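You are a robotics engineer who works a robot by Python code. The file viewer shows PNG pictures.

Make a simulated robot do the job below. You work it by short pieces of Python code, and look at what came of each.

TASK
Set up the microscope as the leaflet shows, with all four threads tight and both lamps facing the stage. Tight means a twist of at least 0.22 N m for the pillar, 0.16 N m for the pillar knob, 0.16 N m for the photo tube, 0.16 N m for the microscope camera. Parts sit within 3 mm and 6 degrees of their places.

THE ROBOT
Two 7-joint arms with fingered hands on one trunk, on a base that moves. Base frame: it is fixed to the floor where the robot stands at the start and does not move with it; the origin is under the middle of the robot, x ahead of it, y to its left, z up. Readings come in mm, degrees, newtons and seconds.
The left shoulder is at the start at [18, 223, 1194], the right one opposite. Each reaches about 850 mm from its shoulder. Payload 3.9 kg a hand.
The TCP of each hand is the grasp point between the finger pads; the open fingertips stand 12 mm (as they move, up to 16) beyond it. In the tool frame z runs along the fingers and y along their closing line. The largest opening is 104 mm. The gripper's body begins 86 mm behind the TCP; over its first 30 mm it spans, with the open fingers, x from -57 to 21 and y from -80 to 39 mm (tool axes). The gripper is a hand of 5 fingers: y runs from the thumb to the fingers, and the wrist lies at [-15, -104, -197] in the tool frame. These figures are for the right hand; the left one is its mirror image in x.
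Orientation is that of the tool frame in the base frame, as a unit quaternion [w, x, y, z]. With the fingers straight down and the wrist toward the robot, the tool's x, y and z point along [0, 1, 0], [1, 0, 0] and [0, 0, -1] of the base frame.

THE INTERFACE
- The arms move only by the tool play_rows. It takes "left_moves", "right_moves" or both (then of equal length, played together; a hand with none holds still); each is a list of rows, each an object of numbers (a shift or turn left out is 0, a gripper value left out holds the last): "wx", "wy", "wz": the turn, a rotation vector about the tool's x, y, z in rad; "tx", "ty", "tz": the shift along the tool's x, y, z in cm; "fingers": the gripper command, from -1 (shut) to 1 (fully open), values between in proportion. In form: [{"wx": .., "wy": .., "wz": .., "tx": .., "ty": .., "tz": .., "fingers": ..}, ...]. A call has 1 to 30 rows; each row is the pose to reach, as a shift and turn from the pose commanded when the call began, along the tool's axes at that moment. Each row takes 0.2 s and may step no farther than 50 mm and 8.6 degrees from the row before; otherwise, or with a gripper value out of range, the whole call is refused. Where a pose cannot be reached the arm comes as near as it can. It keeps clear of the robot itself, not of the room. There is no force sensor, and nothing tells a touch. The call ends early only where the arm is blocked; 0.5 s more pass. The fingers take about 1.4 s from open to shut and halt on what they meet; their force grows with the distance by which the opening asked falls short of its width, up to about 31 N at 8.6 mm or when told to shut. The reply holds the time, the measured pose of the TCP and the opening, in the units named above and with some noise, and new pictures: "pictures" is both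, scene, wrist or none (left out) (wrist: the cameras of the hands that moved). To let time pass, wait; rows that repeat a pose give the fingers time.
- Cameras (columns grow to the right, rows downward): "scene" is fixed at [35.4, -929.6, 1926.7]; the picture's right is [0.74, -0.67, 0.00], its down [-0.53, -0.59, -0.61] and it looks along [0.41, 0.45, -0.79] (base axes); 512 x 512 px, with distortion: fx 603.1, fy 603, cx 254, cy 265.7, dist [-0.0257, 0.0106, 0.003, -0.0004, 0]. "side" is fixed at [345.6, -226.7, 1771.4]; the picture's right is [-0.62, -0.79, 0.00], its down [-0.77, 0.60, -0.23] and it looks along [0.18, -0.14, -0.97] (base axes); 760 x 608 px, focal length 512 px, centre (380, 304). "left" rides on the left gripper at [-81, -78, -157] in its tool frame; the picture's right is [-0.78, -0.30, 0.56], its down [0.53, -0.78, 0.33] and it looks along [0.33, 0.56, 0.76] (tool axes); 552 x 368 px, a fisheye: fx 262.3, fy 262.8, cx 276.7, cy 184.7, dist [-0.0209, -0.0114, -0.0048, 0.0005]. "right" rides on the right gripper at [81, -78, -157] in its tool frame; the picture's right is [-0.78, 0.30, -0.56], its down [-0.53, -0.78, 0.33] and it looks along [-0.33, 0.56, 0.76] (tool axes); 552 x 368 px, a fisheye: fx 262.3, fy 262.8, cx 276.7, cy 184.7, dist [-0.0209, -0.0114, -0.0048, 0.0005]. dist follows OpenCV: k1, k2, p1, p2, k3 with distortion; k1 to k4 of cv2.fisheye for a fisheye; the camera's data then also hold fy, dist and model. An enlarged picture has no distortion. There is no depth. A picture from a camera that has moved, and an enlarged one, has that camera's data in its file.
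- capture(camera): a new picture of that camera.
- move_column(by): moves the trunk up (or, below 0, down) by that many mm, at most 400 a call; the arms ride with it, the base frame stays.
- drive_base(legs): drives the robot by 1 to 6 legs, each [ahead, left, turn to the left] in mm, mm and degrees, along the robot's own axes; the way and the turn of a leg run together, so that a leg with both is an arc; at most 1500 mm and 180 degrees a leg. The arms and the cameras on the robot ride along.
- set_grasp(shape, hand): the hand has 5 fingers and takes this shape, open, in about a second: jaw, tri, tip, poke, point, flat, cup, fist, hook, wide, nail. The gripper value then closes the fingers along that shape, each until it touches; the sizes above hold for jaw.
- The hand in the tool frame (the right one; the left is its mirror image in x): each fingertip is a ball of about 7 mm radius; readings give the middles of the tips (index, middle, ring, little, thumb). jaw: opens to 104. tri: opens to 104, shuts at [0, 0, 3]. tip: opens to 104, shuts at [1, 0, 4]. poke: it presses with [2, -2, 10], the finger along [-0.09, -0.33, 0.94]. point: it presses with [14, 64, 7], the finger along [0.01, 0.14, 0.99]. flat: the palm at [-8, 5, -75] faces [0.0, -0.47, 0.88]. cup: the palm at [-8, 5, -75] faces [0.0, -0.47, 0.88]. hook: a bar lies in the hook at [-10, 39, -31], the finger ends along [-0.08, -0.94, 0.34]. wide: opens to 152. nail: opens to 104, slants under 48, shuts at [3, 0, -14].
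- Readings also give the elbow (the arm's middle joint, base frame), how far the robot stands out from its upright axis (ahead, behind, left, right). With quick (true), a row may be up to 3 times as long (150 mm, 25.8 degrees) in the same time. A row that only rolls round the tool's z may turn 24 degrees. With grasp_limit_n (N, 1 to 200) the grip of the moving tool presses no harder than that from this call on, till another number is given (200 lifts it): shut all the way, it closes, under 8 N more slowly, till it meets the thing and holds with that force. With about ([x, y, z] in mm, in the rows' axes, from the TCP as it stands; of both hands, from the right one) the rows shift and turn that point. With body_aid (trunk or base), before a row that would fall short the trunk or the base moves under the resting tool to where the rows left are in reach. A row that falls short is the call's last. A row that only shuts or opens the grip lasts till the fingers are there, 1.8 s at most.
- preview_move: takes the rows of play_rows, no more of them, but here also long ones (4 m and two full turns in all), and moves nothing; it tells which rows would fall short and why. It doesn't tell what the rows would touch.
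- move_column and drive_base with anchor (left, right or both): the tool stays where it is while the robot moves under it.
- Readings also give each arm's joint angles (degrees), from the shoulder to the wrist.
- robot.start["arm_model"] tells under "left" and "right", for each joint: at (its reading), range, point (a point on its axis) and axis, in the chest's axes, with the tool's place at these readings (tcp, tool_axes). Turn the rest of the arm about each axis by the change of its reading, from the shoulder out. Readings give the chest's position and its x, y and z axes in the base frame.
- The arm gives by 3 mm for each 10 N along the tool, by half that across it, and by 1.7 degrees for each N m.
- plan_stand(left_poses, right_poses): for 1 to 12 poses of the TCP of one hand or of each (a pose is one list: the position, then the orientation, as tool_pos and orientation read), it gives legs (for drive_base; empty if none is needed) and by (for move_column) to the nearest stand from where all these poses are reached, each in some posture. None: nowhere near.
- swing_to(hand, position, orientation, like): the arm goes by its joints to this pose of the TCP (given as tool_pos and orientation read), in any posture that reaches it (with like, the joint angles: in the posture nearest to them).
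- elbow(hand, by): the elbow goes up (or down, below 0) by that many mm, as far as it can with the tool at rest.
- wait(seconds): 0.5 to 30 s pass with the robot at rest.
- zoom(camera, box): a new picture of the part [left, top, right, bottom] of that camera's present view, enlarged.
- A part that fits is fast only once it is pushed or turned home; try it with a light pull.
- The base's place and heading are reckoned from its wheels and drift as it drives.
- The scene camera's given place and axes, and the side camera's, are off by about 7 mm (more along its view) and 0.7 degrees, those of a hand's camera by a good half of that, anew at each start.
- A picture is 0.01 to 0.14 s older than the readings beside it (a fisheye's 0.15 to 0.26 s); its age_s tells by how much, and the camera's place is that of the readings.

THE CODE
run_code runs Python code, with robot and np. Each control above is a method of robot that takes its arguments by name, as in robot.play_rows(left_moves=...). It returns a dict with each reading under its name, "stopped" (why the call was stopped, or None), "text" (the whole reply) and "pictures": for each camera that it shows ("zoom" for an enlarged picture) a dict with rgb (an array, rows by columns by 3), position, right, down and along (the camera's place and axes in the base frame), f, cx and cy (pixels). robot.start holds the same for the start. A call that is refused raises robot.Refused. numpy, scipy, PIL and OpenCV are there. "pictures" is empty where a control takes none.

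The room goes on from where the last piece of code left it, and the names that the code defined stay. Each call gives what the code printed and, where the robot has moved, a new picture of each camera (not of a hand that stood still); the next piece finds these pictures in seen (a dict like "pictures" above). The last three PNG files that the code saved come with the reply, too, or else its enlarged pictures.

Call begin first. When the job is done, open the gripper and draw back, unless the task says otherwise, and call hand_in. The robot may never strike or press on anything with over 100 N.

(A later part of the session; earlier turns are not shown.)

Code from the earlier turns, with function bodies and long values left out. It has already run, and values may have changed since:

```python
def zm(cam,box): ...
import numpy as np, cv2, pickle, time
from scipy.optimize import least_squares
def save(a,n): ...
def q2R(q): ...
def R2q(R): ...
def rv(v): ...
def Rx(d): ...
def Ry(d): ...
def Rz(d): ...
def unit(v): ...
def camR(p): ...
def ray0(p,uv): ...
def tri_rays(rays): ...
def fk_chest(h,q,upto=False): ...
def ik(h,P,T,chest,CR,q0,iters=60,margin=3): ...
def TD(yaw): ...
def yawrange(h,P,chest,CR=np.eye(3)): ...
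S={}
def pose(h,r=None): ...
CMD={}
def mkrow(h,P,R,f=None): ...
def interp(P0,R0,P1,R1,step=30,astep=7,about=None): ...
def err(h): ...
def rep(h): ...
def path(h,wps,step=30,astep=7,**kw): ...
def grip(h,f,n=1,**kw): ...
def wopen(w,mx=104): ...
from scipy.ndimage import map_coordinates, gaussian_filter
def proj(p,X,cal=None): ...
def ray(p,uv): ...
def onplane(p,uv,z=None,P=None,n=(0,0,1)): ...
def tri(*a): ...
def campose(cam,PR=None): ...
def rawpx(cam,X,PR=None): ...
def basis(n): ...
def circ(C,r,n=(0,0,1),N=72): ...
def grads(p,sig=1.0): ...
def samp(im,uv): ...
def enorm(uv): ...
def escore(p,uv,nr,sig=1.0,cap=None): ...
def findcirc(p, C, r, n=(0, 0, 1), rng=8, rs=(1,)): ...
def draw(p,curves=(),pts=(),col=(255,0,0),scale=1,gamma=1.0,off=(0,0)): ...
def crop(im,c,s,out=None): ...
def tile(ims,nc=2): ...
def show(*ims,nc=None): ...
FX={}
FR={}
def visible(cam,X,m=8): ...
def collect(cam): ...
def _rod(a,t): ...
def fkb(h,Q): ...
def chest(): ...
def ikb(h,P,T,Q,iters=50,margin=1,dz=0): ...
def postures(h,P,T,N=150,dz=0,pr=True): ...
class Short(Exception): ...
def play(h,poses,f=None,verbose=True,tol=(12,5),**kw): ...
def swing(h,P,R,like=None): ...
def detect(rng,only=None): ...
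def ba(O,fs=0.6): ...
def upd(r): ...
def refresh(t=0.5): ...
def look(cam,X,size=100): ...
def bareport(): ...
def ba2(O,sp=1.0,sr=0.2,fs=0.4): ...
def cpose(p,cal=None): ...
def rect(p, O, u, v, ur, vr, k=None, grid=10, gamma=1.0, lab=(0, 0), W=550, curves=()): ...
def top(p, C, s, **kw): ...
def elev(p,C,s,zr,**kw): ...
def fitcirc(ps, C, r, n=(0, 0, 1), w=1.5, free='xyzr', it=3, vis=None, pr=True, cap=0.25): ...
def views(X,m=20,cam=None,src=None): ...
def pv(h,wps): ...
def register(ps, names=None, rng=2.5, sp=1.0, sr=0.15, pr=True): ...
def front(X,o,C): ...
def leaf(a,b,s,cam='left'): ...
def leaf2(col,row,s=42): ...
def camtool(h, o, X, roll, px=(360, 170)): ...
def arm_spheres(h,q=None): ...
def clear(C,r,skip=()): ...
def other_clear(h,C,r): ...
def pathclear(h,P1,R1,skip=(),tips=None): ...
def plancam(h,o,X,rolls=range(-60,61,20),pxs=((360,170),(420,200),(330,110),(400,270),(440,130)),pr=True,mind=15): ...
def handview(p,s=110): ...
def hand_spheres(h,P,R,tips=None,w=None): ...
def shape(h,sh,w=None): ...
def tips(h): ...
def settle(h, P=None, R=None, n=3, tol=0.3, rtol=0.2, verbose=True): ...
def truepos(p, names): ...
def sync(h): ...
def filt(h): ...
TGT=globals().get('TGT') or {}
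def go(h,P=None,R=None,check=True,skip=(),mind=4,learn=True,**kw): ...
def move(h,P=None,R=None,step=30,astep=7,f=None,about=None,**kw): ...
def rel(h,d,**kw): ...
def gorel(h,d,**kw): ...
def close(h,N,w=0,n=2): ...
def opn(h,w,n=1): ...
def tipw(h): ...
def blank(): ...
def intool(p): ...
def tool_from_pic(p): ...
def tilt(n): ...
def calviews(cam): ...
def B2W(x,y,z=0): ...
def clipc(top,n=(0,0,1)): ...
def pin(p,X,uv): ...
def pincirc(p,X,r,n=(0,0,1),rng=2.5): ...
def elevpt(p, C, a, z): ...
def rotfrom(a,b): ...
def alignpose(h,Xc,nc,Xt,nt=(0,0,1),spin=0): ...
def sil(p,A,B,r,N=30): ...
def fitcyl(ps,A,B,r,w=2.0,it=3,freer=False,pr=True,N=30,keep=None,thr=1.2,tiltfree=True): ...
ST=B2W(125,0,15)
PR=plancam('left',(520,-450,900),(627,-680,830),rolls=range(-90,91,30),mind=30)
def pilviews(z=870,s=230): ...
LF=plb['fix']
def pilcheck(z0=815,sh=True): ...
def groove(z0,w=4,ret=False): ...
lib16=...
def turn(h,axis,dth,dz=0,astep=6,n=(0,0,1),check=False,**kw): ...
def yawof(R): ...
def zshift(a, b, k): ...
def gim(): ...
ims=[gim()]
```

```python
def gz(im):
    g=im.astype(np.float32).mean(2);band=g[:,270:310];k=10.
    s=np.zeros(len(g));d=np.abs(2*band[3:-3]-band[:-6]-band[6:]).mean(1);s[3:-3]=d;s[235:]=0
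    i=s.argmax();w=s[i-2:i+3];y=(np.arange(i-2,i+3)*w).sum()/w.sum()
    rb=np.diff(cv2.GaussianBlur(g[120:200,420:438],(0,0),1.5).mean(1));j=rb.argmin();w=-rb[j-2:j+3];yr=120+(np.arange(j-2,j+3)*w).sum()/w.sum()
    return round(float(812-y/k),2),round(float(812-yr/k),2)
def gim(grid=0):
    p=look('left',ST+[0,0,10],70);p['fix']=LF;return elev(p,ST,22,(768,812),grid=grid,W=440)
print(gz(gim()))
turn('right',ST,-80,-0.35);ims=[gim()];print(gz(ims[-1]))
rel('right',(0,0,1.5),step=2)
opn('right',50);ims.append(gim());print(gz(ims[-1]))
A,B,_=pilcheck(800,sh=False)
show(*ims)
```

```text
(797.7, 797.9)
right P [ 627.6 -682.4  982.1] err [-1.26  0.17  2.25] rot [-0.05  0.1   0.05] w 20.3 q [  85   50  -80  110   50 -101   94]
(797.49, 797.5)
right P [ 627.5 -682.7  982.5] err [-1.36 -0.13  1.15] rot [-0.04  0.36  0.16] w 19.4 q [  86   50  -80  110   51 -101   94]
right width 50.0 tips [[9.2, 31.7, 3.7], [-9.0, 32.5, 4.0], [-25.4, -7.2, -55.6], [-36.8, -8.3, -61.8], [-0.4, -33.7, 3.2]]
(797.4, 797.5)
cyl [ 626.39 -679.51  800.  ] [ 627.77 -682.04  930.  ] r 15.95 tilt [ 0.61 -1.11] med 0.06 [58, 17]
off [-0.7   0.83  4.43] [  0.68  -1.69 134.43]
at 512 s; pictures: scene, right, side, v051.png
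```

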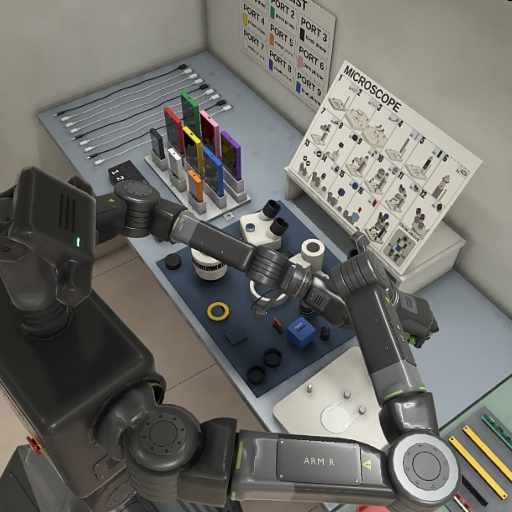

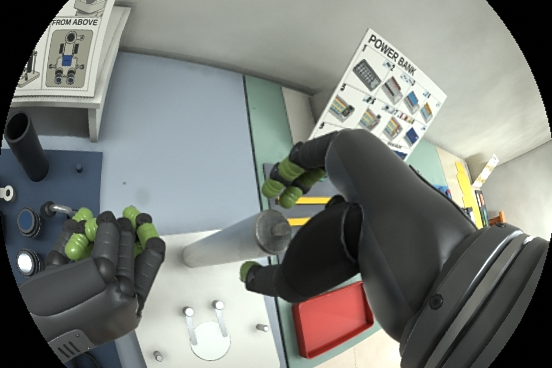

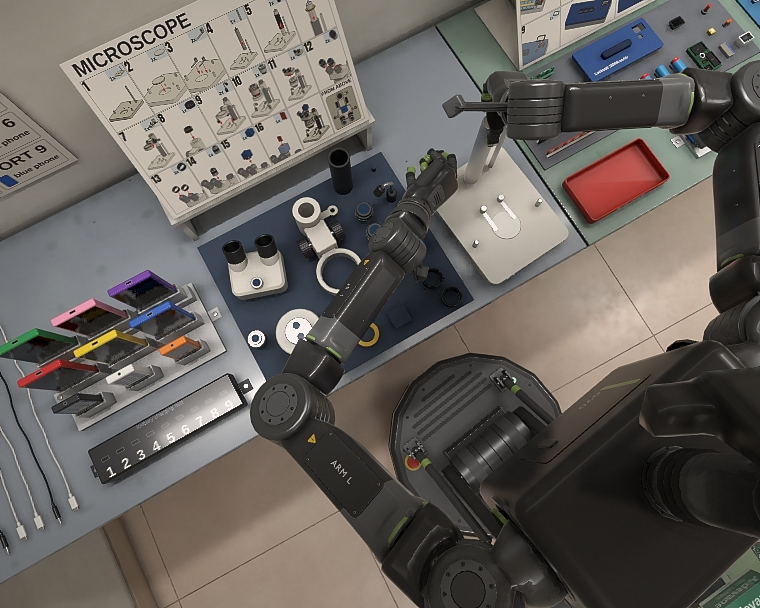

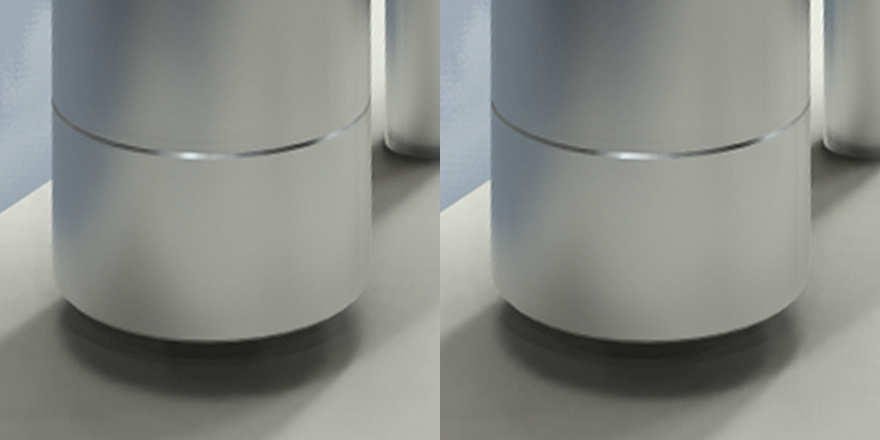

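```python
def gim(grid=0):
    p=look('left',ST+[0,0,10],80);p['fix']=LF;return elev(p,ST,30,(768,812),grid=grid,W=600)
def gz(im):
    g=cv2.GaussianBlur(im.astype(np.float32).mean(2),(0,0),1.0);k=10.
    d=np.zeros_like(g);d[3:-3]=np.abs(2*g[3:-3]-g[:-6]-g[6:]);d=cv2.blur(d,(5,1));xs=np.arange(190,410);best=(0,)
    for x0 in range(280,321,2):
        arc=60*(np.sqrt(1-((xs-x0)/160.)**2)-1)
        ys=np.arange(120,250,0.5);v=map_coordinates(d,[(ys[:,None]+arc[None]),np.tile(xs,(len(ys),1))],order=1);v=np.sqrt(v).mean(1)
        if v.max()>best[0]:best=(v.max(),ys[v.argmax()],x0)
    x0=best[2];rb=np.diff(g[120:200,x0+205:x0+225].mean(1));j=rb[3:-3].argmin()+3;w=-rb[j-2:j+3];yr=120+(np.arange(j-2,j+3)*w).sum()/w.sum()
    return round(float((yr-best[1])/k),2),x0
im=gim();print(gz(im));ims=[im]
AX=ST+[0.0,0.0,0]
def regrip(h,AX,yaw,z,N,wopen_,wpre,off=(0,-0.8,0)):
    P0,R0=TGT[h];y0=yawof(R0);ps=[];n=int(np.ceil(abs(yaw-y0)/8))
    for i in range(1,n+1):
        R=TD(y0+(yaw-y0)*i/n);ps.append((np.array([AX[0],AX[1],P0[2]+(z-P0[2])*i/n])-R@np.array(off),R))
    TGT[h]=ps[-1];play(h,ps);filt(h)
    grip(h,wopen(wpre),verbose=False);close(h,N)
zz=981.5
for i in range(2):
    regrip('right',AX,125,zz,12,50,38)
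    turn('right',AX,-170,-0.7);zz-=0.7;tips('right');im=gim();print(gz(im));opn('right',50)
ims.append(im);show(*ims)
```

```text
(-1.3, 290)
right P [ 627.8 -679.9  982.4] err [ 1.17 -0.21  0.9 ] rot [ 0.22  0.43 -0.09] w 50.0 q [  84   39  -73   59  116 -106  -99]
right width 21.7 tips [[8.9, 18.1, 5.8], [-9.1, 17.6, 4.2], [-24.6, -5.2, -64.3], [-36.1, -6.4, -70.0], [0.1, -20.7, 2.3]]
right P [ 626.8 -680.4  981.5] err [-0.86  0.51  0.7 ] rot [-0.06 -0.15  0.28] w 21.1 q [  86   48  -81  109   51 -104   99]
right width 21.1 tips [[8.6, 17.0, 3.4], [-9.1, 17.6, 4.2], [-24.7, -4.9, -65.4], [-36.7, -5.3, -69.9], [-1.9, -22.1, 3.3]]
(-2.05, 290)
right width 49.9 tips [[8.7, 32.0, 3.5], [-9.1, 32.4, 4.4], [-25.1, -6.8, -55.2], [-36.8, -7.9, -62.0], [-0.4, -34.7, 2.8]]
right P [ 626.8 -678.6  981.1] err [0.17 1.09 0.3 ] rot [ 0.21 -0.29  0.02] w 49.9 q [  85   40  -74   61  116 -105  -98]
right width 26.2 tips [[9.7, 18.1, 3.7], [-8.9, 18.0, 2.5], [-24.9, -6.5, -63.4], [-35.5, -7.2, -68.2], [-0.1, -21.8, 3.0]]
right P [ 627.7 -680.8  981.5] err [0.04 0.11 1.4 ] rot [-0.09  0.21  0.03] w 24.0 q [  88   48  -83  109   52 -103  100]
right width 24.0 tips [[9.7, 18.1, 3.7], [-8.4, 18.4, 4.4], [-24.7, -3.5, -65.0], [-36.9, -5.2, -71.2], [-0.1, -21.8, 3.0]]
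(-2.8, 284)
right width 49.9 tips [[8.6, 32.6, 4.1], [-8.4, 33.2, 3.8], [-25.0, -7.7, -56.4], [-36.0, -7.3, -62.4], [-0.2, -33.2, 3.5]]
at 546 s; pictures: scene, right, side, v052.png
```

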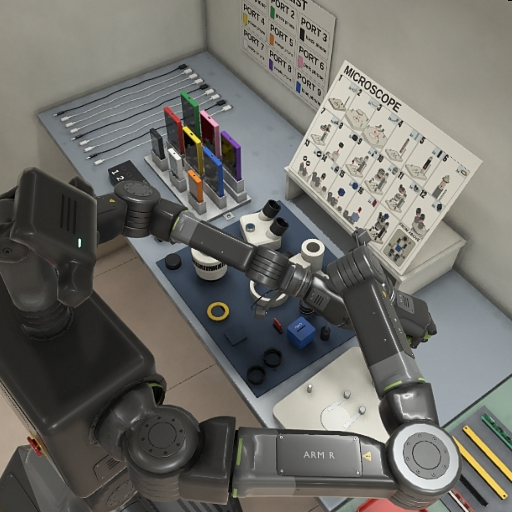

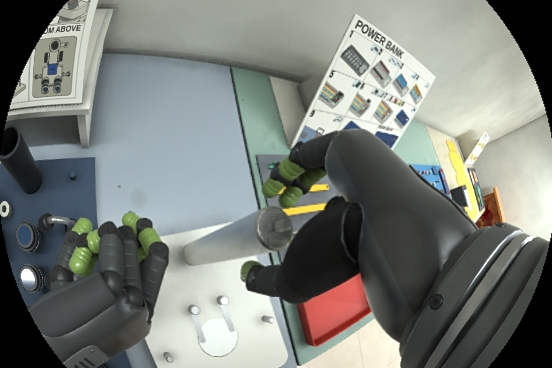

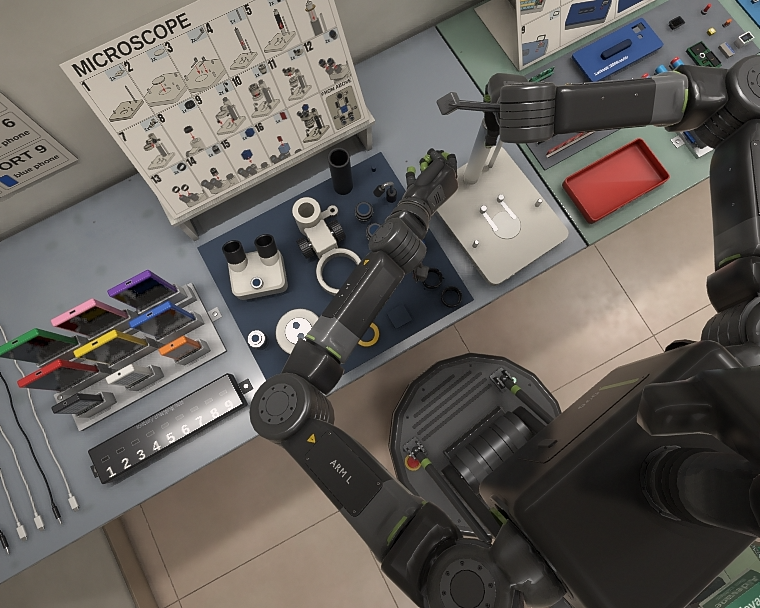

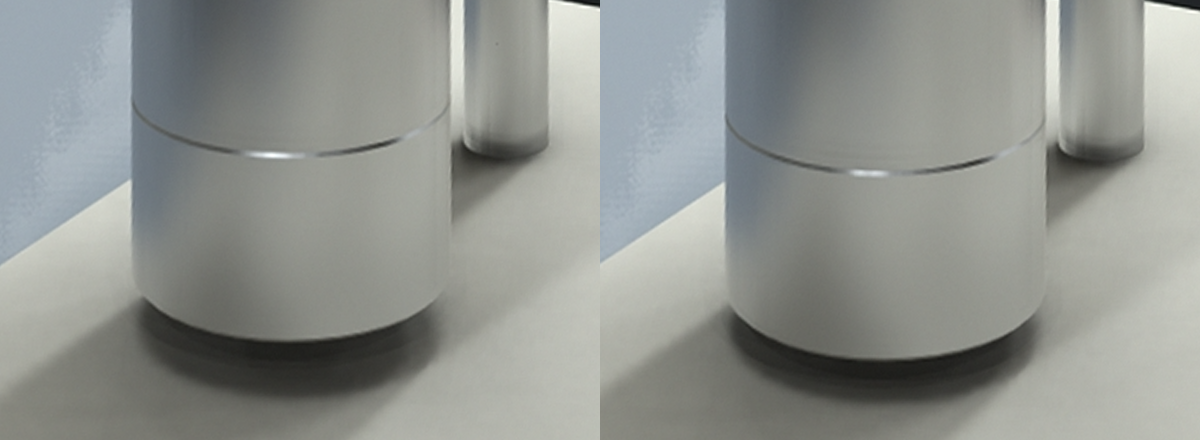

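```python
def basecheck(cam='side'):
    p=look(cam,B2W(0,0,15),200);o={}
    for n in ('lampL','lampR','recess'):
        uv,sc,_=findcirc(p,FX[n],FR[n],rng=4);o[n]=(onplane(p,uv,FX[n][2])-FX[n])[:2].round(2).tolist()
    print('base shift',o)
for i in range(3):
    regrip('right',AX,125,zz,12,50,38)
    turn('right',AX,-170,-0.7);zz-=0.7;im=gim();print(gz(im));opn('right',50)
basecheck();show(im)
```

```text
right P [ 626.2 -681.2  980.3] err [-0.43 -1.51  0.2 ] rot [0.07 0.14 0.02] w 49.9 q [  86   40  -75   60  117 -105  -99]
right width 25.3 tips [[8.8, 19.4, 3.9], [-8.8, 19.3, 4.7], [-24.9, -5.6, -65.2], [-37.0, -5.9, -69.9], [0.8, -21.3, 2.8]]
right P [ 626.5 -681.1  980.7] err [-1.16 -0.19  1.3 ] rot [0.11 0.04 0.39] w 23.9 q [  88   48  -84  109   52 -102  100]
(-3.5, 286)
right width 50.1 tips [[9.2, 32.2, 4.3], [-9.1, 32.5, 4.3], [-25.0, -7.9, -56.1], [-36.4, -7.6, -61.9], [0.2, -32.7, 3.8]]
right P [ 627.1 -678.8  980.1] err [0.47 0.89 0.7 ] rot [ 0.22  0.07 -0.09] w 50.1 q [  86   40  -77   60  118 -104  -99]
right width 26.3 tips [[9.1, 19.1, 3.6], [-9.0, 17.9, 3.9], [-25.3, -6.2, -63.9], [-37.2, -5.8, -69.8], [-0.3, -20.8, 3.7]]
right P [ 627.1 -681.3  978.6] err [-0.56 -0.39 -0.1 ] rot [0.   0.   0.18] w 24.7 q [  90   48  -86  109   53 -101  101]
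(-4.3, 286)
right width 49.4 tips [[9.0, 32.2, 4.1], [-8.9, 32.1, 4.2], [-25.0, -7.1, -56.0], [-35.4, -8.8, -62.7], [-0.3, -33.4, 2.9]]
right P [ 627.5 -679.8  979.1] err [ 0.87 -0.11  0.4 ] rot [-0.1   0.33  0.02] w 49.4 q [  87   40  -78   60  119 -104 -100]
right width 24.8 tips [[10.0, 18.8, 3.7], [-8.3, 19.6, 3.8], [-24.8, -4.3, -65.4], [-35.9, -6.6, -69.7], [-0.1, -20.9, 3.4]]
right P [ 628.3 -681.1  977.8] err [ 0.64 -0.19 -0.2 ] rot [ 0.03 -0.36  0.18] w 24.1 q [  90   48  -87  109   53 -101  102]
(-5.0, 284)
right width 50.2 tips [[8.2, 32.8, 4.0], [-9.1, 31.3, 4.1], [-25.3, -7.0, -55.9], [-36.5, -7.3, -61.9], [0.6, -33.2, 2.3]]
base shift {'lampL': [-0.15, -0.07], 'lampR': [-0.13, -0.2], 'recess': [-0.44, -0.09]}
at 599 s; pictures: scene, right, side, v053.png
```

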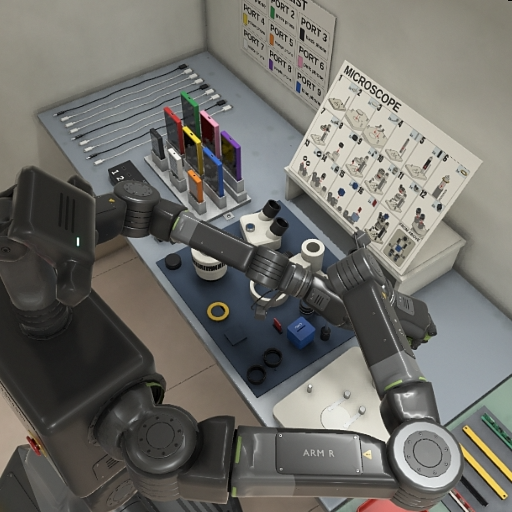

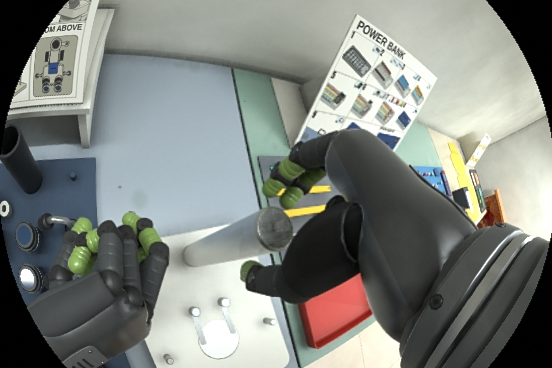

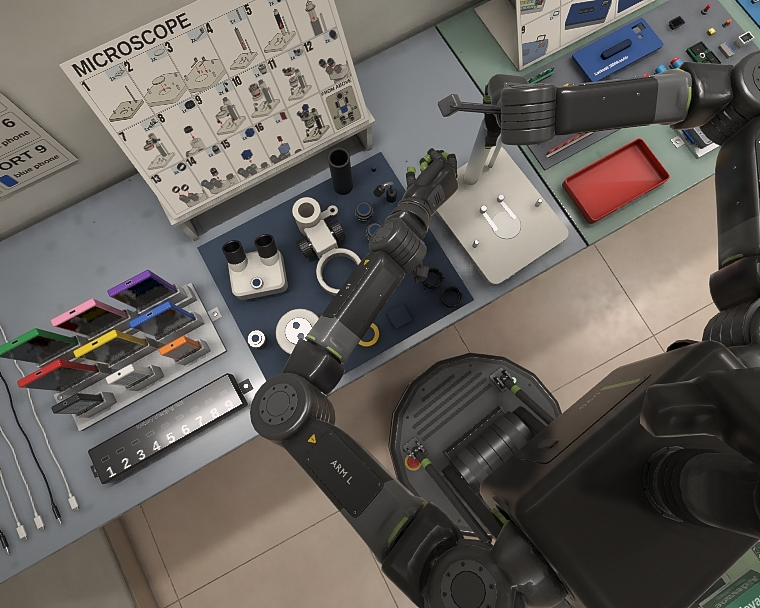

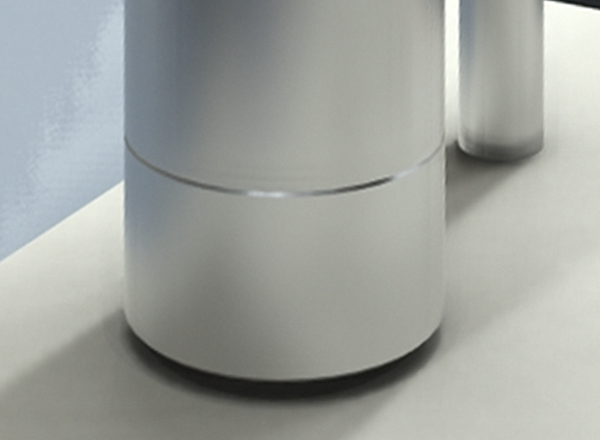

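```python
def t3(h):
    t=np.array(S['r'][h+'_fingertips']);return t[[0,1,4]].round(1).tolist()
regrip('right',AX,125,zz,12,50,38)
turn('right',AX,-85,-0.35);print(gz(gim()),t3('right'))
turn('right',AX,-85,-0.35);zz-=0.7;print(gz(gim()),t3('right'));opn('right',50)
regrip('right',AX,125,zz,12,50,38)
for i in range(4):
    turn('right',AX,-40,-0.15);im=gim();g=gz(im);print(g,t3('right'))
basecheck();show(im)
```

```text
right P [ 626.3 -679.1  979.4] err [-0.33  0.59  1.4 ] rot [0.   0.   0.02] w 50.2 q [  88   40  -80   61  120 -103 -100]
right width 24.8 tips [[8.6, 18.2, 4.2], [-8.8, 16.8, 3.5], [-24.4, -5.3, -64.6], [-37.3, -4.3, -70.9], [-0.5, -22.1, 3.1]]
right P [ 628.5 -681.3  978.7] err [ 0.79 -1.47  1.05] rot [ 0.11 -0.3   0.1 ] w 21.9 q [ 88  64 -85 102  90 -55  -3]
(-5.35, 284) [[8.6, 18.2, 4.2], [-8.8, 16.8, 3.5], [-0.5, -22.1, 3.1]]
right P [ 627.8 -681.5  977.2] err [ 0.14 -0.59 -0.1 ] rot [-0.38 -0.28 -0.08] w 23.9 q [ 94  48 -92 109  54 -99 103]
(-5.75, 286) [[8.8, 18.2, 3.5], [-8.8, 16.8, 3.5], [-0.9, -21.9, 2.9]]
right width 50.2 tips [[8.7, 32.3, 4.0], [-9.6, 31.4, 4.6], [-24.7, -6.3, -56.0], [-36.0, -8.6, -61.9], [0.2, -32.7, 3.7]]
right P [ 626.6 -679.   978.2] err [-0.03  0.69  0.9 ] rot [ 0.14 -0.07 -0.09] w 50.4 q [  88   40  -80   60  120 -102 -100]
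right width 25.6 tips [[9.2, 19.7, 4.1], [-8.7, 20.8, 3.4], [-25.1, -5.7, -63.4], [-35.7, -6.4, -68.3], [0.0, -20.2, 2.7]]
right P [ 626.1 -680.4  976.3] err [-1.06 -0.85 -0.85] rot [ 0.11 -0.12  0.07] w 24.5 q [ 86  54 -80  80 118 -76 -63]
(-5.95, 284) [[8.7, 18.9, 4.7], [-8.6, 18.8, 3.4], [-1.4, -21.3, 3.2]]
right P [ 628.1 -680.9  977.2] err [ 0.44 -1.12  0.2 ] rot [-0.15 -0.06  0.08] w 24.8 q [ 90  64 -86 100  96 -55 -11]
(-6.2, 284) [[8.7, 18.9, 4.7], [-8.6, 18.8, 3.4], [0.8, -21.2, 3.2]]
right P [ 627.5 -680.5  976.6] err [-0.39 -0.23 -0.25] rot [0.   0.   0.27] w 25.3 q [ 94  62 -92 112  63 -64  51]
(-6.3, 284) [[8.8, 19.0, 2.9], [-8.6, 18.8, 3.4], [-0.4, -21.1, 3.7]]
right P [ 627.  -680.   976.5] err [-0.75  0.8  -0.2 ] rot [0.2  0.11 0.28] w 25.4 q [ 94  52 -92 112  54 -92  94]
(-6.5, 284) [[9.0, 19.1, 3.3], [-9.2, 17.9, 3.2], [-0.4, -21.1, 3.7]]
base shift {'lampL': [-0.15, -0.07], 'lampR': [-0.13, -0.2], 'recess': [-0.44, -0.09]}
at 638 s; pictures: scene, right, side, v054.png
```

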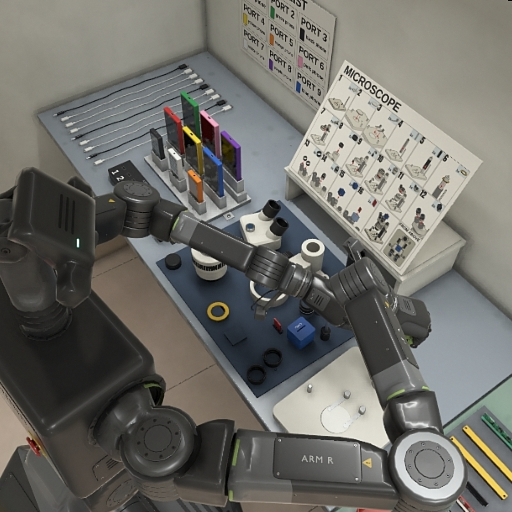

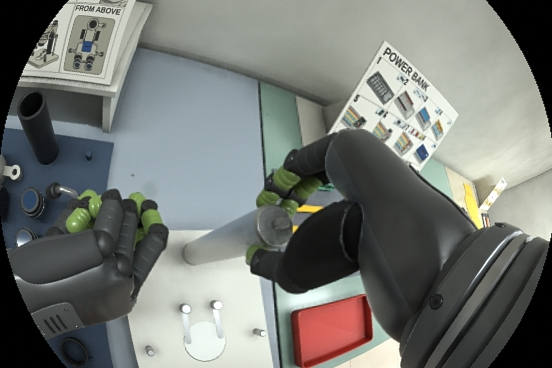

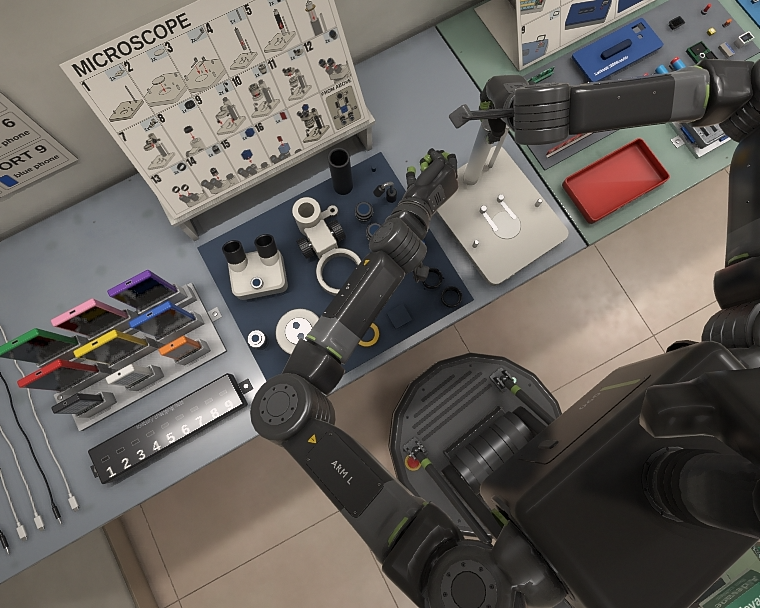

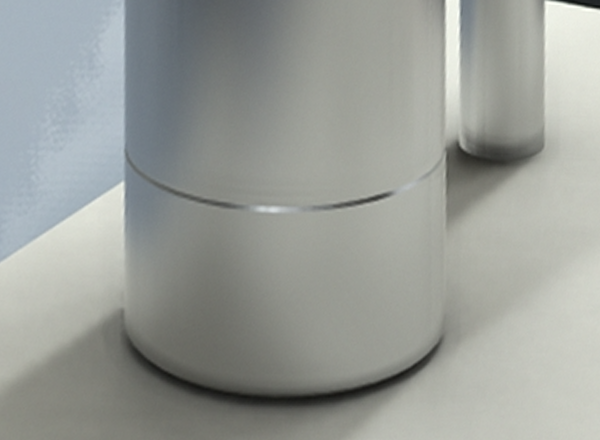

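```python
def own(h,C=(0,0,0),s=35,W=330):
    p=look(h,pose(h)[0]+pose(h)[1]@np.array(C,float),s*2.6);q=intool(p);o,R=cpose(q)
    d=unit(np.array(C)-o);u=unit(np.cross(d,[0,1,0]));v=np.cross(u,d)
    return rect(q,C,u,v,(-s,s),(-s,s),grid=0,W=W),p
zz-=0.7;opn('right',50)
regrip('right',AX,125,zz,12,50,38)
ims=[own('right')[0]]
for i in range(7):
    turn('right',AX,-20,-0.05);g=gz(gim());print(g,t3('right'));ims.append(own('right')[0])
basecheck();show(*ims,nc=4)
```

```text
right width 49.7 tips [[8.6, 32.5, 4.0], [-8.8, 32.5, 3.8], [-24.7, -7.9, -57.3], [-36.3, -9.4, -62.3], [-0.1, -32.5, 3.1]]
right P [ 625.7 -680.2  975.8] err [-0.93 -0.51 -0.8 ] rot [-0.07  0.22  0.28] w 49.7 q [  89   40  -82   60  121 -102 -101]
right width 25.3 tips [[9.2, 17.6, 3.4], [-8.3, 19.7, 3.8], [-25.0, -6.2, -64.1], [-37.6, -5.7, -69.9], [-0.3, -21.6, 3.1]]
right P [ 625.7 -680.6  975.7] err [-1.19 -1.03 -0.85] rot [-0.01  0.11 -0.07] w 24.8 q [ 88  48 -82  70 122 -89 -82]
(-6.55, 284) [[9.0, 19.2, 3.8], [-7.7, 20.3, 3.3], [-0.3, -21.6, 3.1]]
right P [ 625.7 -680.2  975.5] err [-1.46 -0.65 -1.  ] rot [0.   0.11 0.07] w 25.6 q [ 88  54 -82  80 119 -75 -63]
(-6.61, 284) [[8.1, 17.6, 4.4], [-8.1, 18.6, 4.0], [1.2, -20.8, 2.7]]
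right P [ 626.  -680.4  975.5] err [-1.43 -0.78 -0.95] rot [0.   0.   0.29] w 25.4 q [ 88  60 -84  90 111 -63 -40]
(-6.79, 284) [[8.8, 19.6, 4.0], [-8.1, 18.6, 4.0], [1.2, -20.8, 2.7]]
right P [ 626.2 -680.3  975.6] err [-1.46 -0.52 -0.8 ] rot [-0.19 -0.17  0.08] w 25.0 q [ 91  64 -88 100  96 -54 -11]
(-6.8, 286) [[9.1, 18.4, 4.4], [-8.0, 18.7, 3.4], [1.2, -20.8, 2.7]]
right P [ 626.4 -678.3  975.6] err [-1.42  1.7  -0.75] rot [ 0.04 -0.16  0.07] w 23.6 q [ 93  64 -92 108  77 -54  22]
(-6.84, 284) [[9.1, 18.4, 4.4], [-8.0, 18.7, 3.4], [-1.4, -20.4, 3.5]]
right P [ 626.3 -681.   976.3] err [-1.59 -0.73  0.  ] rot [ 0.17 -0.15  0.27] w 23.7 q [ 93  62 -91 112  62 -64  51]
(-6.94, 284) [[9.1, 18.4, 4.4], [-8.6, 17.7, 3.7], [-1.7, -21.8, 3.1]]
right P [ 627.5 -682.1  976. ] err [-0.37 -1.55 -0.25] rot [-0.04 -0.32  0.3 ] w 23.1 q [ 94  58 -93 114  55 -77  75]
(-6.9, 282) [[9.1, 18.4, 4.4], [-8.8, 16.2, 3.7], [-2.7, -21.4, 2.3]]
base shift {'lampL': [-0.15, -0.07], 'lampR': [-0.13, -0.2], 'recess': [-0.44, -0.09]}
at 660 s; pictures: scene, right, side, v055.png
```

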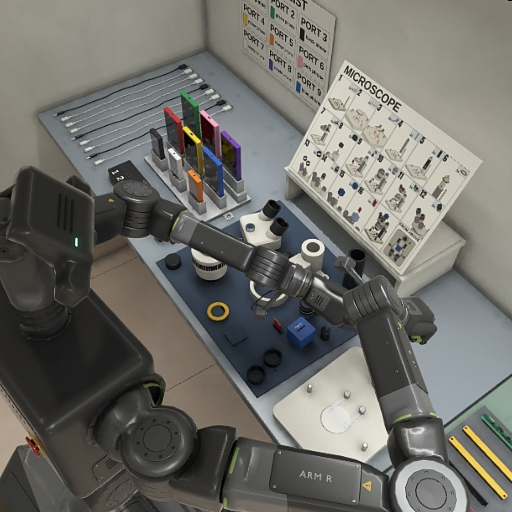

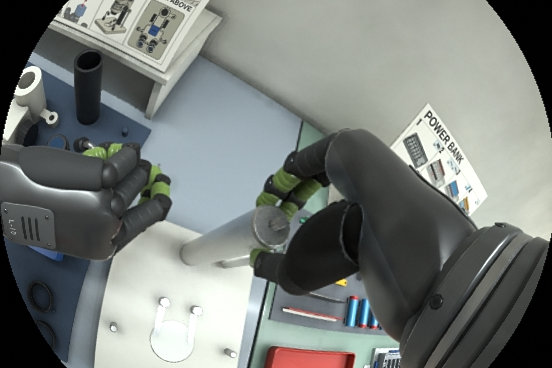

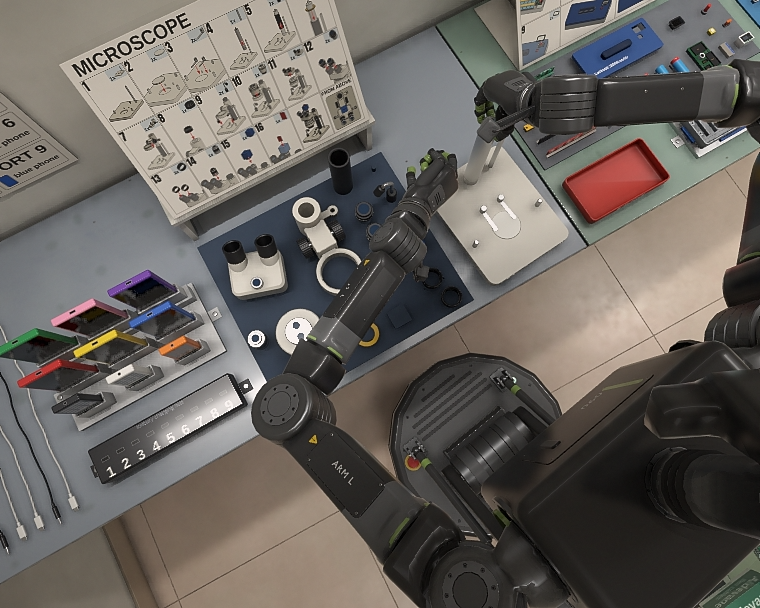

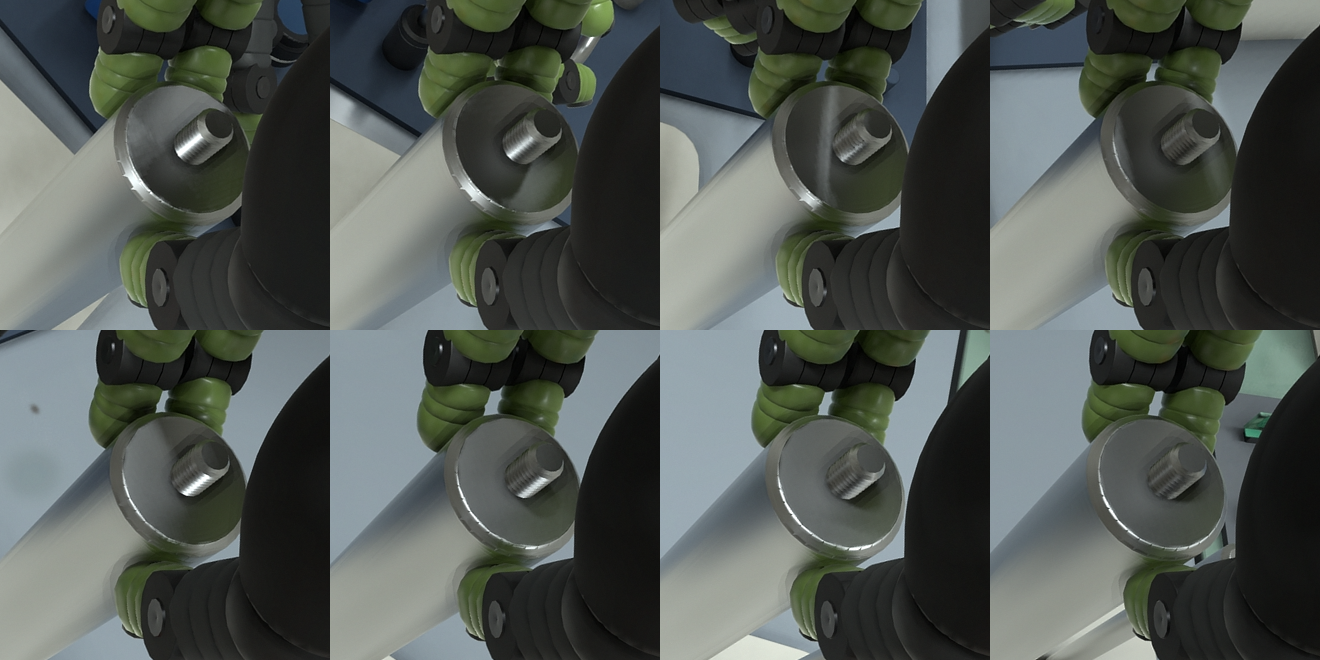

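```python
lib17=r'''
def snapshots(h,boxes=None):
    if not S.get('fresh'):refresh(0.8)
    boxes=boxes or [(60,20,230,190),(60,190,230,360),(230,0,350,120)]
    o=[]
    for b in boxes:
        if h=='left':b=(552-b[2],b[1],552-b[0],b[3])
        p=dict(robot.zoom(camera=h,box=list(b))['pictures']['zoom']);p['cam']=h;p['tool']=pose(h);o.append(p)
    return o
def posediff(As,Bs,zpl=772,pr=True):
    # small motion of the tool between two sets of hand pictures, from tracked points
    X=[];U=[];J=[];o,R=cpose(As[0]);T=As[0]['tool'][0]
    for j,(a,b) in enumerate(zip(As,Bs)):
        ga=cv2.cvtColor(a['rgb'],cv2.COLOR_RGB2GRAY);gb=cv2.cvtColor(b['rgb'],cv2.COLOR_RGB2GRAY);gb=np.clip(gb*(ga.mean()/gb.mean()),0,255).astype(np.uint8)
        p0=cv2.goodFeaturesToTrack(ga,150,0.02,10)
        if p0 is None:continue
        p1,st,er=cv2.calcOpticalFlowPyrLK(ga,gb,p0,None,winSize=(21,21),maxLevel=3);p2,st2,_=cv2.calcOpticalFlowPyrLK(gb,ga,p1,None,winSize=(21,21),maxLevel=3)
        ok=(st[:,0]==1)&(np.linalg.norm(p2-p0,axis=2)[:,0]<0.15)
        for u,v in zip(p0[ok,0],p1[ok,0]):
            d=R@np.array([(u[0]-a['cx'])/a['f'],(u[1]-a['cy'])/a['f'],1.]);d=unit(d);t=(zpl-o[2])/d[2] if d[2]<-0.05 else 1500
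            X.append(o+d*min(t,900));U.append([(v[0]-b['cx'])/b['f'],(v[1]-b['cy'])/b['f']]);J.append(a['f'])
    X=np.array(X);U=np.array(U);J=np.array(J)[:,None]
    def res(x):
        Q=rv(np.radians(x[3:]));Y=(X-(T+x[:3]+Q@(o-T)))@(Q@R);return np.r_[((Y[:,:2]/Y[:,2:]-U)*J).ravel(),x[:3]*0.1]
    s=least_squares(res,np.zeros(6),loss='cauchy',f_scale=0.3)
    if pr:print('moved',s.x[:3],'turned',s.x[3:].round(3).tolist(),'n',len(X),'med px %.2f'%np.median(np.abs(s.fun)),'=> torque %.2f'%(-s.x[5]/1.7))
    return s.x
'''
open('lib17.py','w').write(lib17); exec(lib17)
a=snapshots('right');e0=err('right')[1]
opn('right',50);b=snapshots('right');x=posediff(a,b);print(e0,err('right')[1],gz(gim()))
show(*b,nc=3)
```

```text
right width 50.5 tips [[8.5, 32.0, 4.1], [-9.3, 31.6, 3.5], [-24.9, -7.0, -55.0], [-36.2, -8.4, -62.6], [-0.1, -33.3, 2.8]]
moved [0.62 3.04 0.62] turned [-0.028, -0.043, -0.188] n 272 med px 0.36 => torque 0.11
[-0.18 -0.14  0.3 ] [-0.02 -0.16  0.14] (-6.95, 284)
at 663 s; pictures: scene, right, side, v056.png
```

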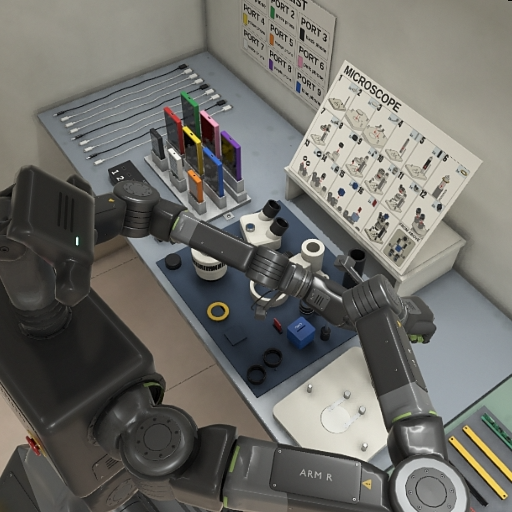

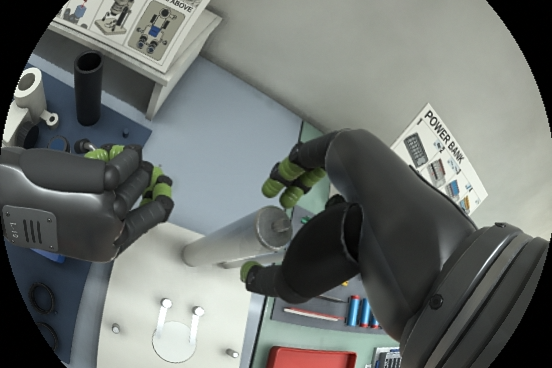

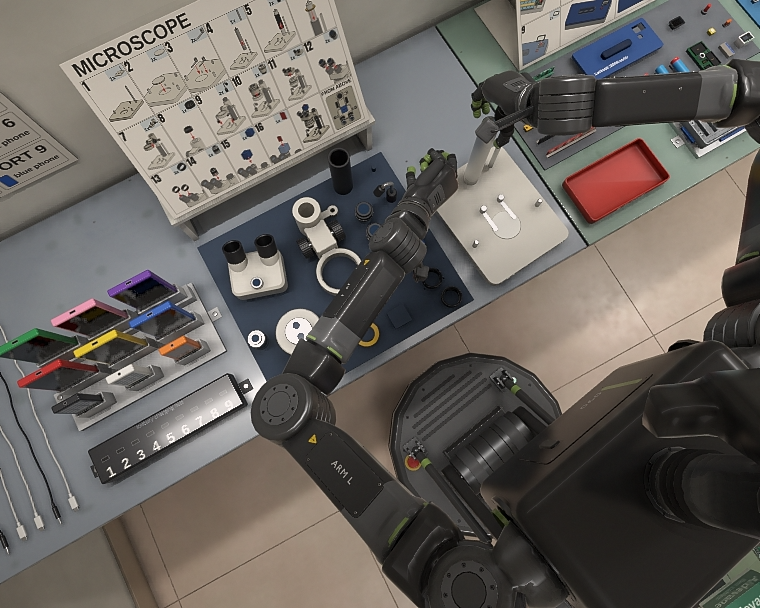

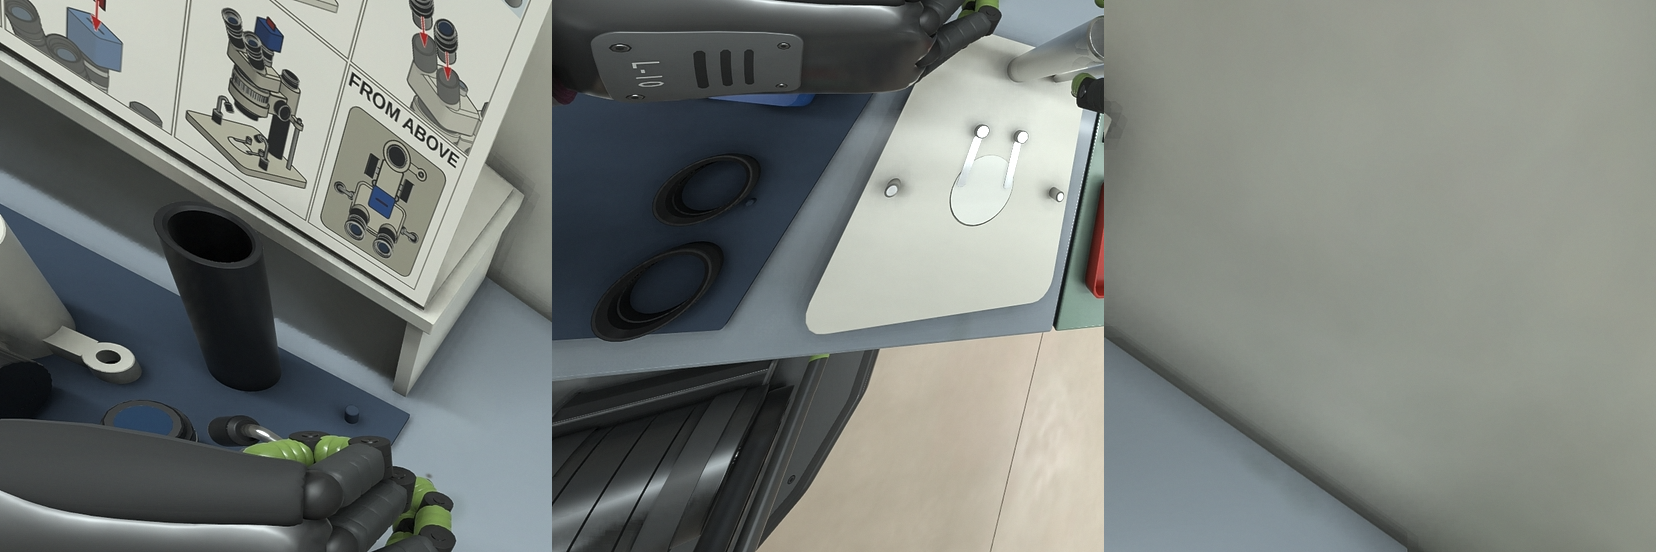

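```python
lib18=r'''
LC=np.array([875.7,-149.9,876.2]);LN=unit(np.cross([-0.1,-0.995,0],[0.51,-0.05,0.86]))
def posediff(As,Bs,pr=True):
    X=[];U=[];J=[];o,R=cpose(As[0]);T=As[0]['tool'][0]
    for j,(a,b) in enumerate(zip(As,Bs)):
        ga=cv2.cvtColor(a['rgb'],cv2.COLOR_RGB2GRAY);gb=cv2.cvtColor(b['rgb'],cv2.COLOR_RGB2GRAY);gb=np.clip(gb*(ga.mean()/gb.mean()),0,255).astype(np.uint8)
        p0=cv2.goodFeaturesToTrack(ga,250,0.01,10)
        if p0 is None:continue
        p1,st,er=cv2.calcOpticalFlowPyrLK(ga,gb,p0,None,winSize=(21,21),maxLevel=3);p2,st2,_=cv2.calcOpticalFlowPyrLK(gb,ga,p1,None,winSize=(21,21),maxLevel=3)
        ok=(st[:,0]==1)&(np.linalg.norm(p2-p0,axis=2)[:,0]<0.15)
        for u,v in zip(p0[ok,0],p1[ok,0]):
            d=unit(R@np.array([(u[0]-a['cx'])/a['f'],(u[1]-a['cy'])/a['f'],1.]));Y=o+d*((LC-o)@LN)/(d@LN)
            if not((Y-o)@d>0 and 870<Y[2]<1130 and -590<Y[1]<-150):
                if d[2]>-0.1:continue
                Y=o+d*(772-o[2])/d[2]
                if not(425<Y[0]<1000 and -1300<Y[1]<100):continue
            X.append(Y);U.append([(v[0]-b['cx'])/b['f'],(v[1]-b['cy'])/b['f']]);J.append(a['f'])
    X=np.array(X);U=np.array(U);J=np.array(J)[:,None]
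    def res(x):
        Q=rv(np.radians(x[3:]));Y=(X-(T+x[:3]+Q@(o-T)))@(Q@R);return np.r_[((Y[:,:2]/Y[:,2:]-U)*J).ravel(),x[:3]*0.1]
    s=least_squares(res,np.zeros(6),loss='cauchy',f_scale=0.15)
    if pr:print('moved',s.x[:3],'turned',s.x[3:].round(3).tolist(),'n',len(X),'med px %.2f'%np.median(np.abs(s.fun)),'=> torque %.2f'%(-s.x[5]/1.7))
    return s.x
'''
open('lib18.py','w').write(lib18); exec(lib18)
posediff(a,b)
go('left',PR[0]+[-30,80,70],PR[1]);go('left',(540,-200,1030),TD(-20))
BX=[(60,20,230,190),(60,190,230,360),(150,100,270,220)]
regrip('right',AX,55,zz,20,50,38)
s0=snapshots('right',BX);i0=own('right')[0]
turn('right',AX,-30,0,astep=3);print(t3('right'));i1=own('right')[0]
a=snapshots('right',BX);e0=err('right')
opn('right',50);b=snapshots('right',BX);x=posediff(a,b);print(e0,err('right'));basecheck()
show(i0,i1)
```

```text
moved [ 0.63  2.26 -0.19] turned [0.089, 0.026, -0.29] n 354 med px 0.08 => torque 0.17
left P [ 636.3 -493.5  968.9] err [-2.08  0.08  1.32] rot [ 0.2  -0.1  -0.01] w 27.6 q [ 72  30 -84 106  35 -24 -23]
left P [ 539.6 -199.4 1030.5] err [-0.4  0.6  0.5] rot [-0.41 -0.01 -0.36] w 27.6 q [ 69  64 -51 129  70 -82  39]
right P [ 628.1 -680.6  974.9] err [ 0.55 -0.91 -1.7 ] rot [-0.03 -0.11  0.2 ] w 50.7 q [ 93  62 -90  95 106 -57 -27]
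right width 21.5 tips [[9.4, 18.5, 3.7], [-10.2, 16.9, 4.3], [-24.8, -4.1, -65.8], [-36.7, -5.4, -71.0], [0.3, -19.8, 3.5]]
right P [ 628.6 -681.6  976.8] err [ 0.78 -1.6   0.2 ] rot [-0.12 -0.19  0.42] w 20.4 q [ 96  65 -93 107  79 -54  21]
[[9.0, 17.6, 4.9], [-10.4, 16.0, 2.9], [-4.2, -20.5, 3.2]]
right width 50.6 tips [[9.3, 31.8, 4.0], [-7.8, 32.3, 4.5], [-24.8, -7.4, -54.5], [-35.6, -8.8, -62.4], [-0.4, -34.0, 3.5]]
moved [-0.01  2.69  2.04] turned [0.009, 0.141, -0.476] n 284 med px 0.18 => torque 0.28
(array([ 0.88, -2.1 ,  0.2 ]), array([-0.12, -0.19,  0.42])) (array([1.08, 0.2 , 2.  ]), array([-0.12, -0.19,  0.  ]))
base shift {'lampL': [-0.15, -0.07], 'lampR': [-0.13, -0.2], 'recess': [-0.44, -0.09]}
at 680 s; pictures: scene, right, left, side, v057.png
```

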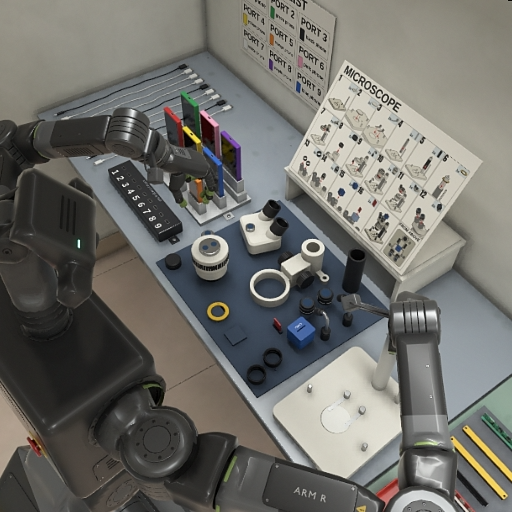

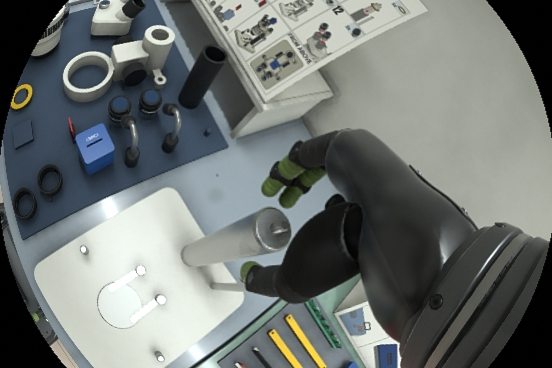

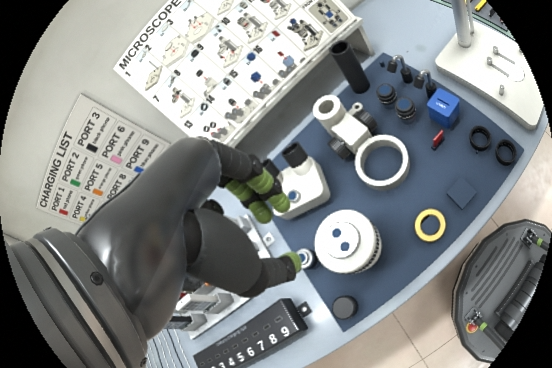

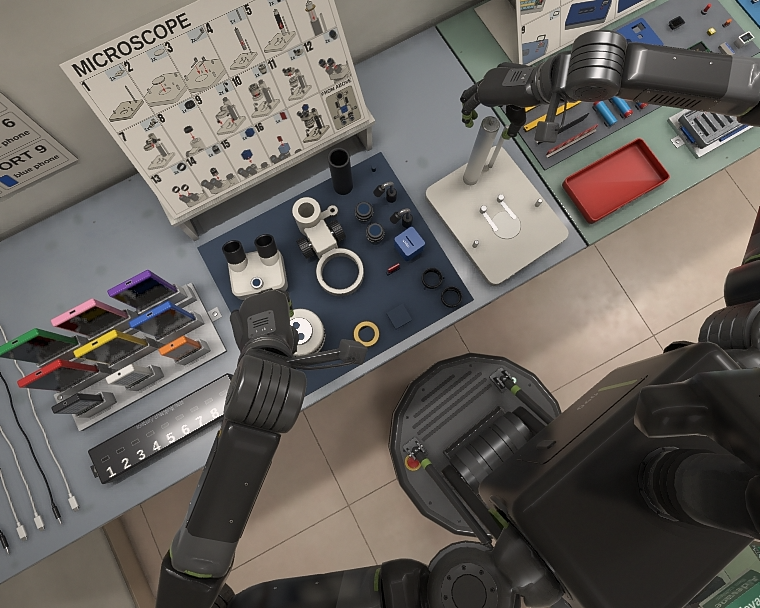

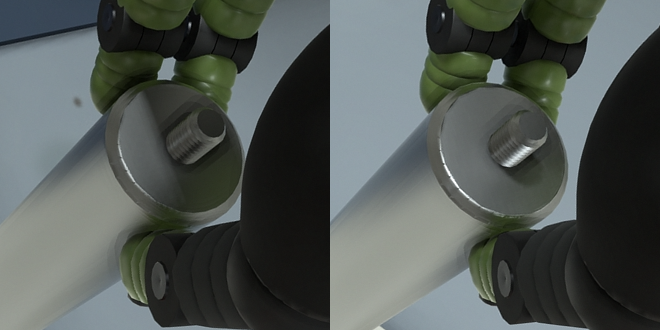

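```python
regrip('right',AX,60,zz,200,50,38,off=(0,-1.5,0))
turn('right',AX,-35,0,astep=3);print(t3('right'));i1=own('right')[0]
a=snapshots('right',BX);e0=err('right')
opn('right',50);b=snapshots('right',BX);x=posediff(a,b);print(e0,err('right'));basecheck()
rel('right',(0,0,70),step=15)
go('right',(640,-780,1080),TD(20))
pl,ps,pc=pilviews(880,250)
A,B,r=fitcyl([ps,pc],(ST[0],ST[1],800),(ST[0],ST[1],970),15.95,w=2,it=3)
X,d=tri((ps,findcirc(ps,ST+[0,0,202],3.3,rng=3)[0]),(pc,findcirc(pc,ST+[0,0,202],3.3,rng=3)[0]));print(X,d)
show(draw(ps,[circ(X,3.3,N=12),circ(X-[0,0,12],14.5)]),i1)
```

```text
right P [ 627.7 -679.7  977.4] err [-0.14 -0.66  0.8 ] rot [-0.14 -0.08  0.09] w 50.6 q [ 92  61 -88  93 109 -59 -34]
right width 19.5 tips [[10.6, 17.6, 3.4], [-9.2, 16.4, 3.4], [-25.3, -5.0, -65.6], [-36.4, -6.2, -70.8], [0.4, -21.6, 2.7]]
right P [ 629.5 -680.6  976.4] err [ 1.05 -0.89 -0.2 ] rot [-0.15 -0.45  0.99] w 17.6 q [100  65 -98 107  80 -53  21]
[[7.6, 17.1, 3.4], [-10.0, 14.6, 2.9], [-5.5, -19.6, 2.5]]
right width 49.3 tips [[9.3, 32.1, 3.8], [-8.7, 31.8, 4.4], [-25.2, -7.2, -55.5], [-36.4, -9.3, -62.2], [0.5, -34.2, 2.1]]
moved [-0.03  0.39  0.9 ] turned [0.018, -0.035, -0.782] n 246 med px 0.10 => torque 0.46
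(array([ 1.15, -0.99, -0.2 ]), array([-0.12, -0.19,  0.73])) (array([-0.15, -0.49,  1.3 ]), array([ 0.01, -0.41, -0.09]))
base shift {'lampL': [-0.1, -0.01], 'lampR': [-0.13, -0.2], 'recess': [-0.44, -0.09]}
right P [ 628.3 -678.8 1047.8] err [-0.15  0.91  1.2 ] rot [-0.05 -0.51 -0.09] w 49.5 q [106  64 -93 106  86 -62  20]
right P [ 638.9 -780.3 1081.1] err [-1.1 -0.3  1.1] rot [-0.19  0.13  0.2 ] w 49.5 q [106  69 -88  94  92 -67   6]
cyl [ 626.87 -680.21  800.  ] [ 626.74 -680.51  970.  ] r 15.95 tilt [-0.04 -0.1 ] med 0.02 [60, 59]
[ 626.32 -681.21  993.85] [2.284576339188214, 2.284576339188379]
at 697 s; pictures: scene, right, side, v058.png
```

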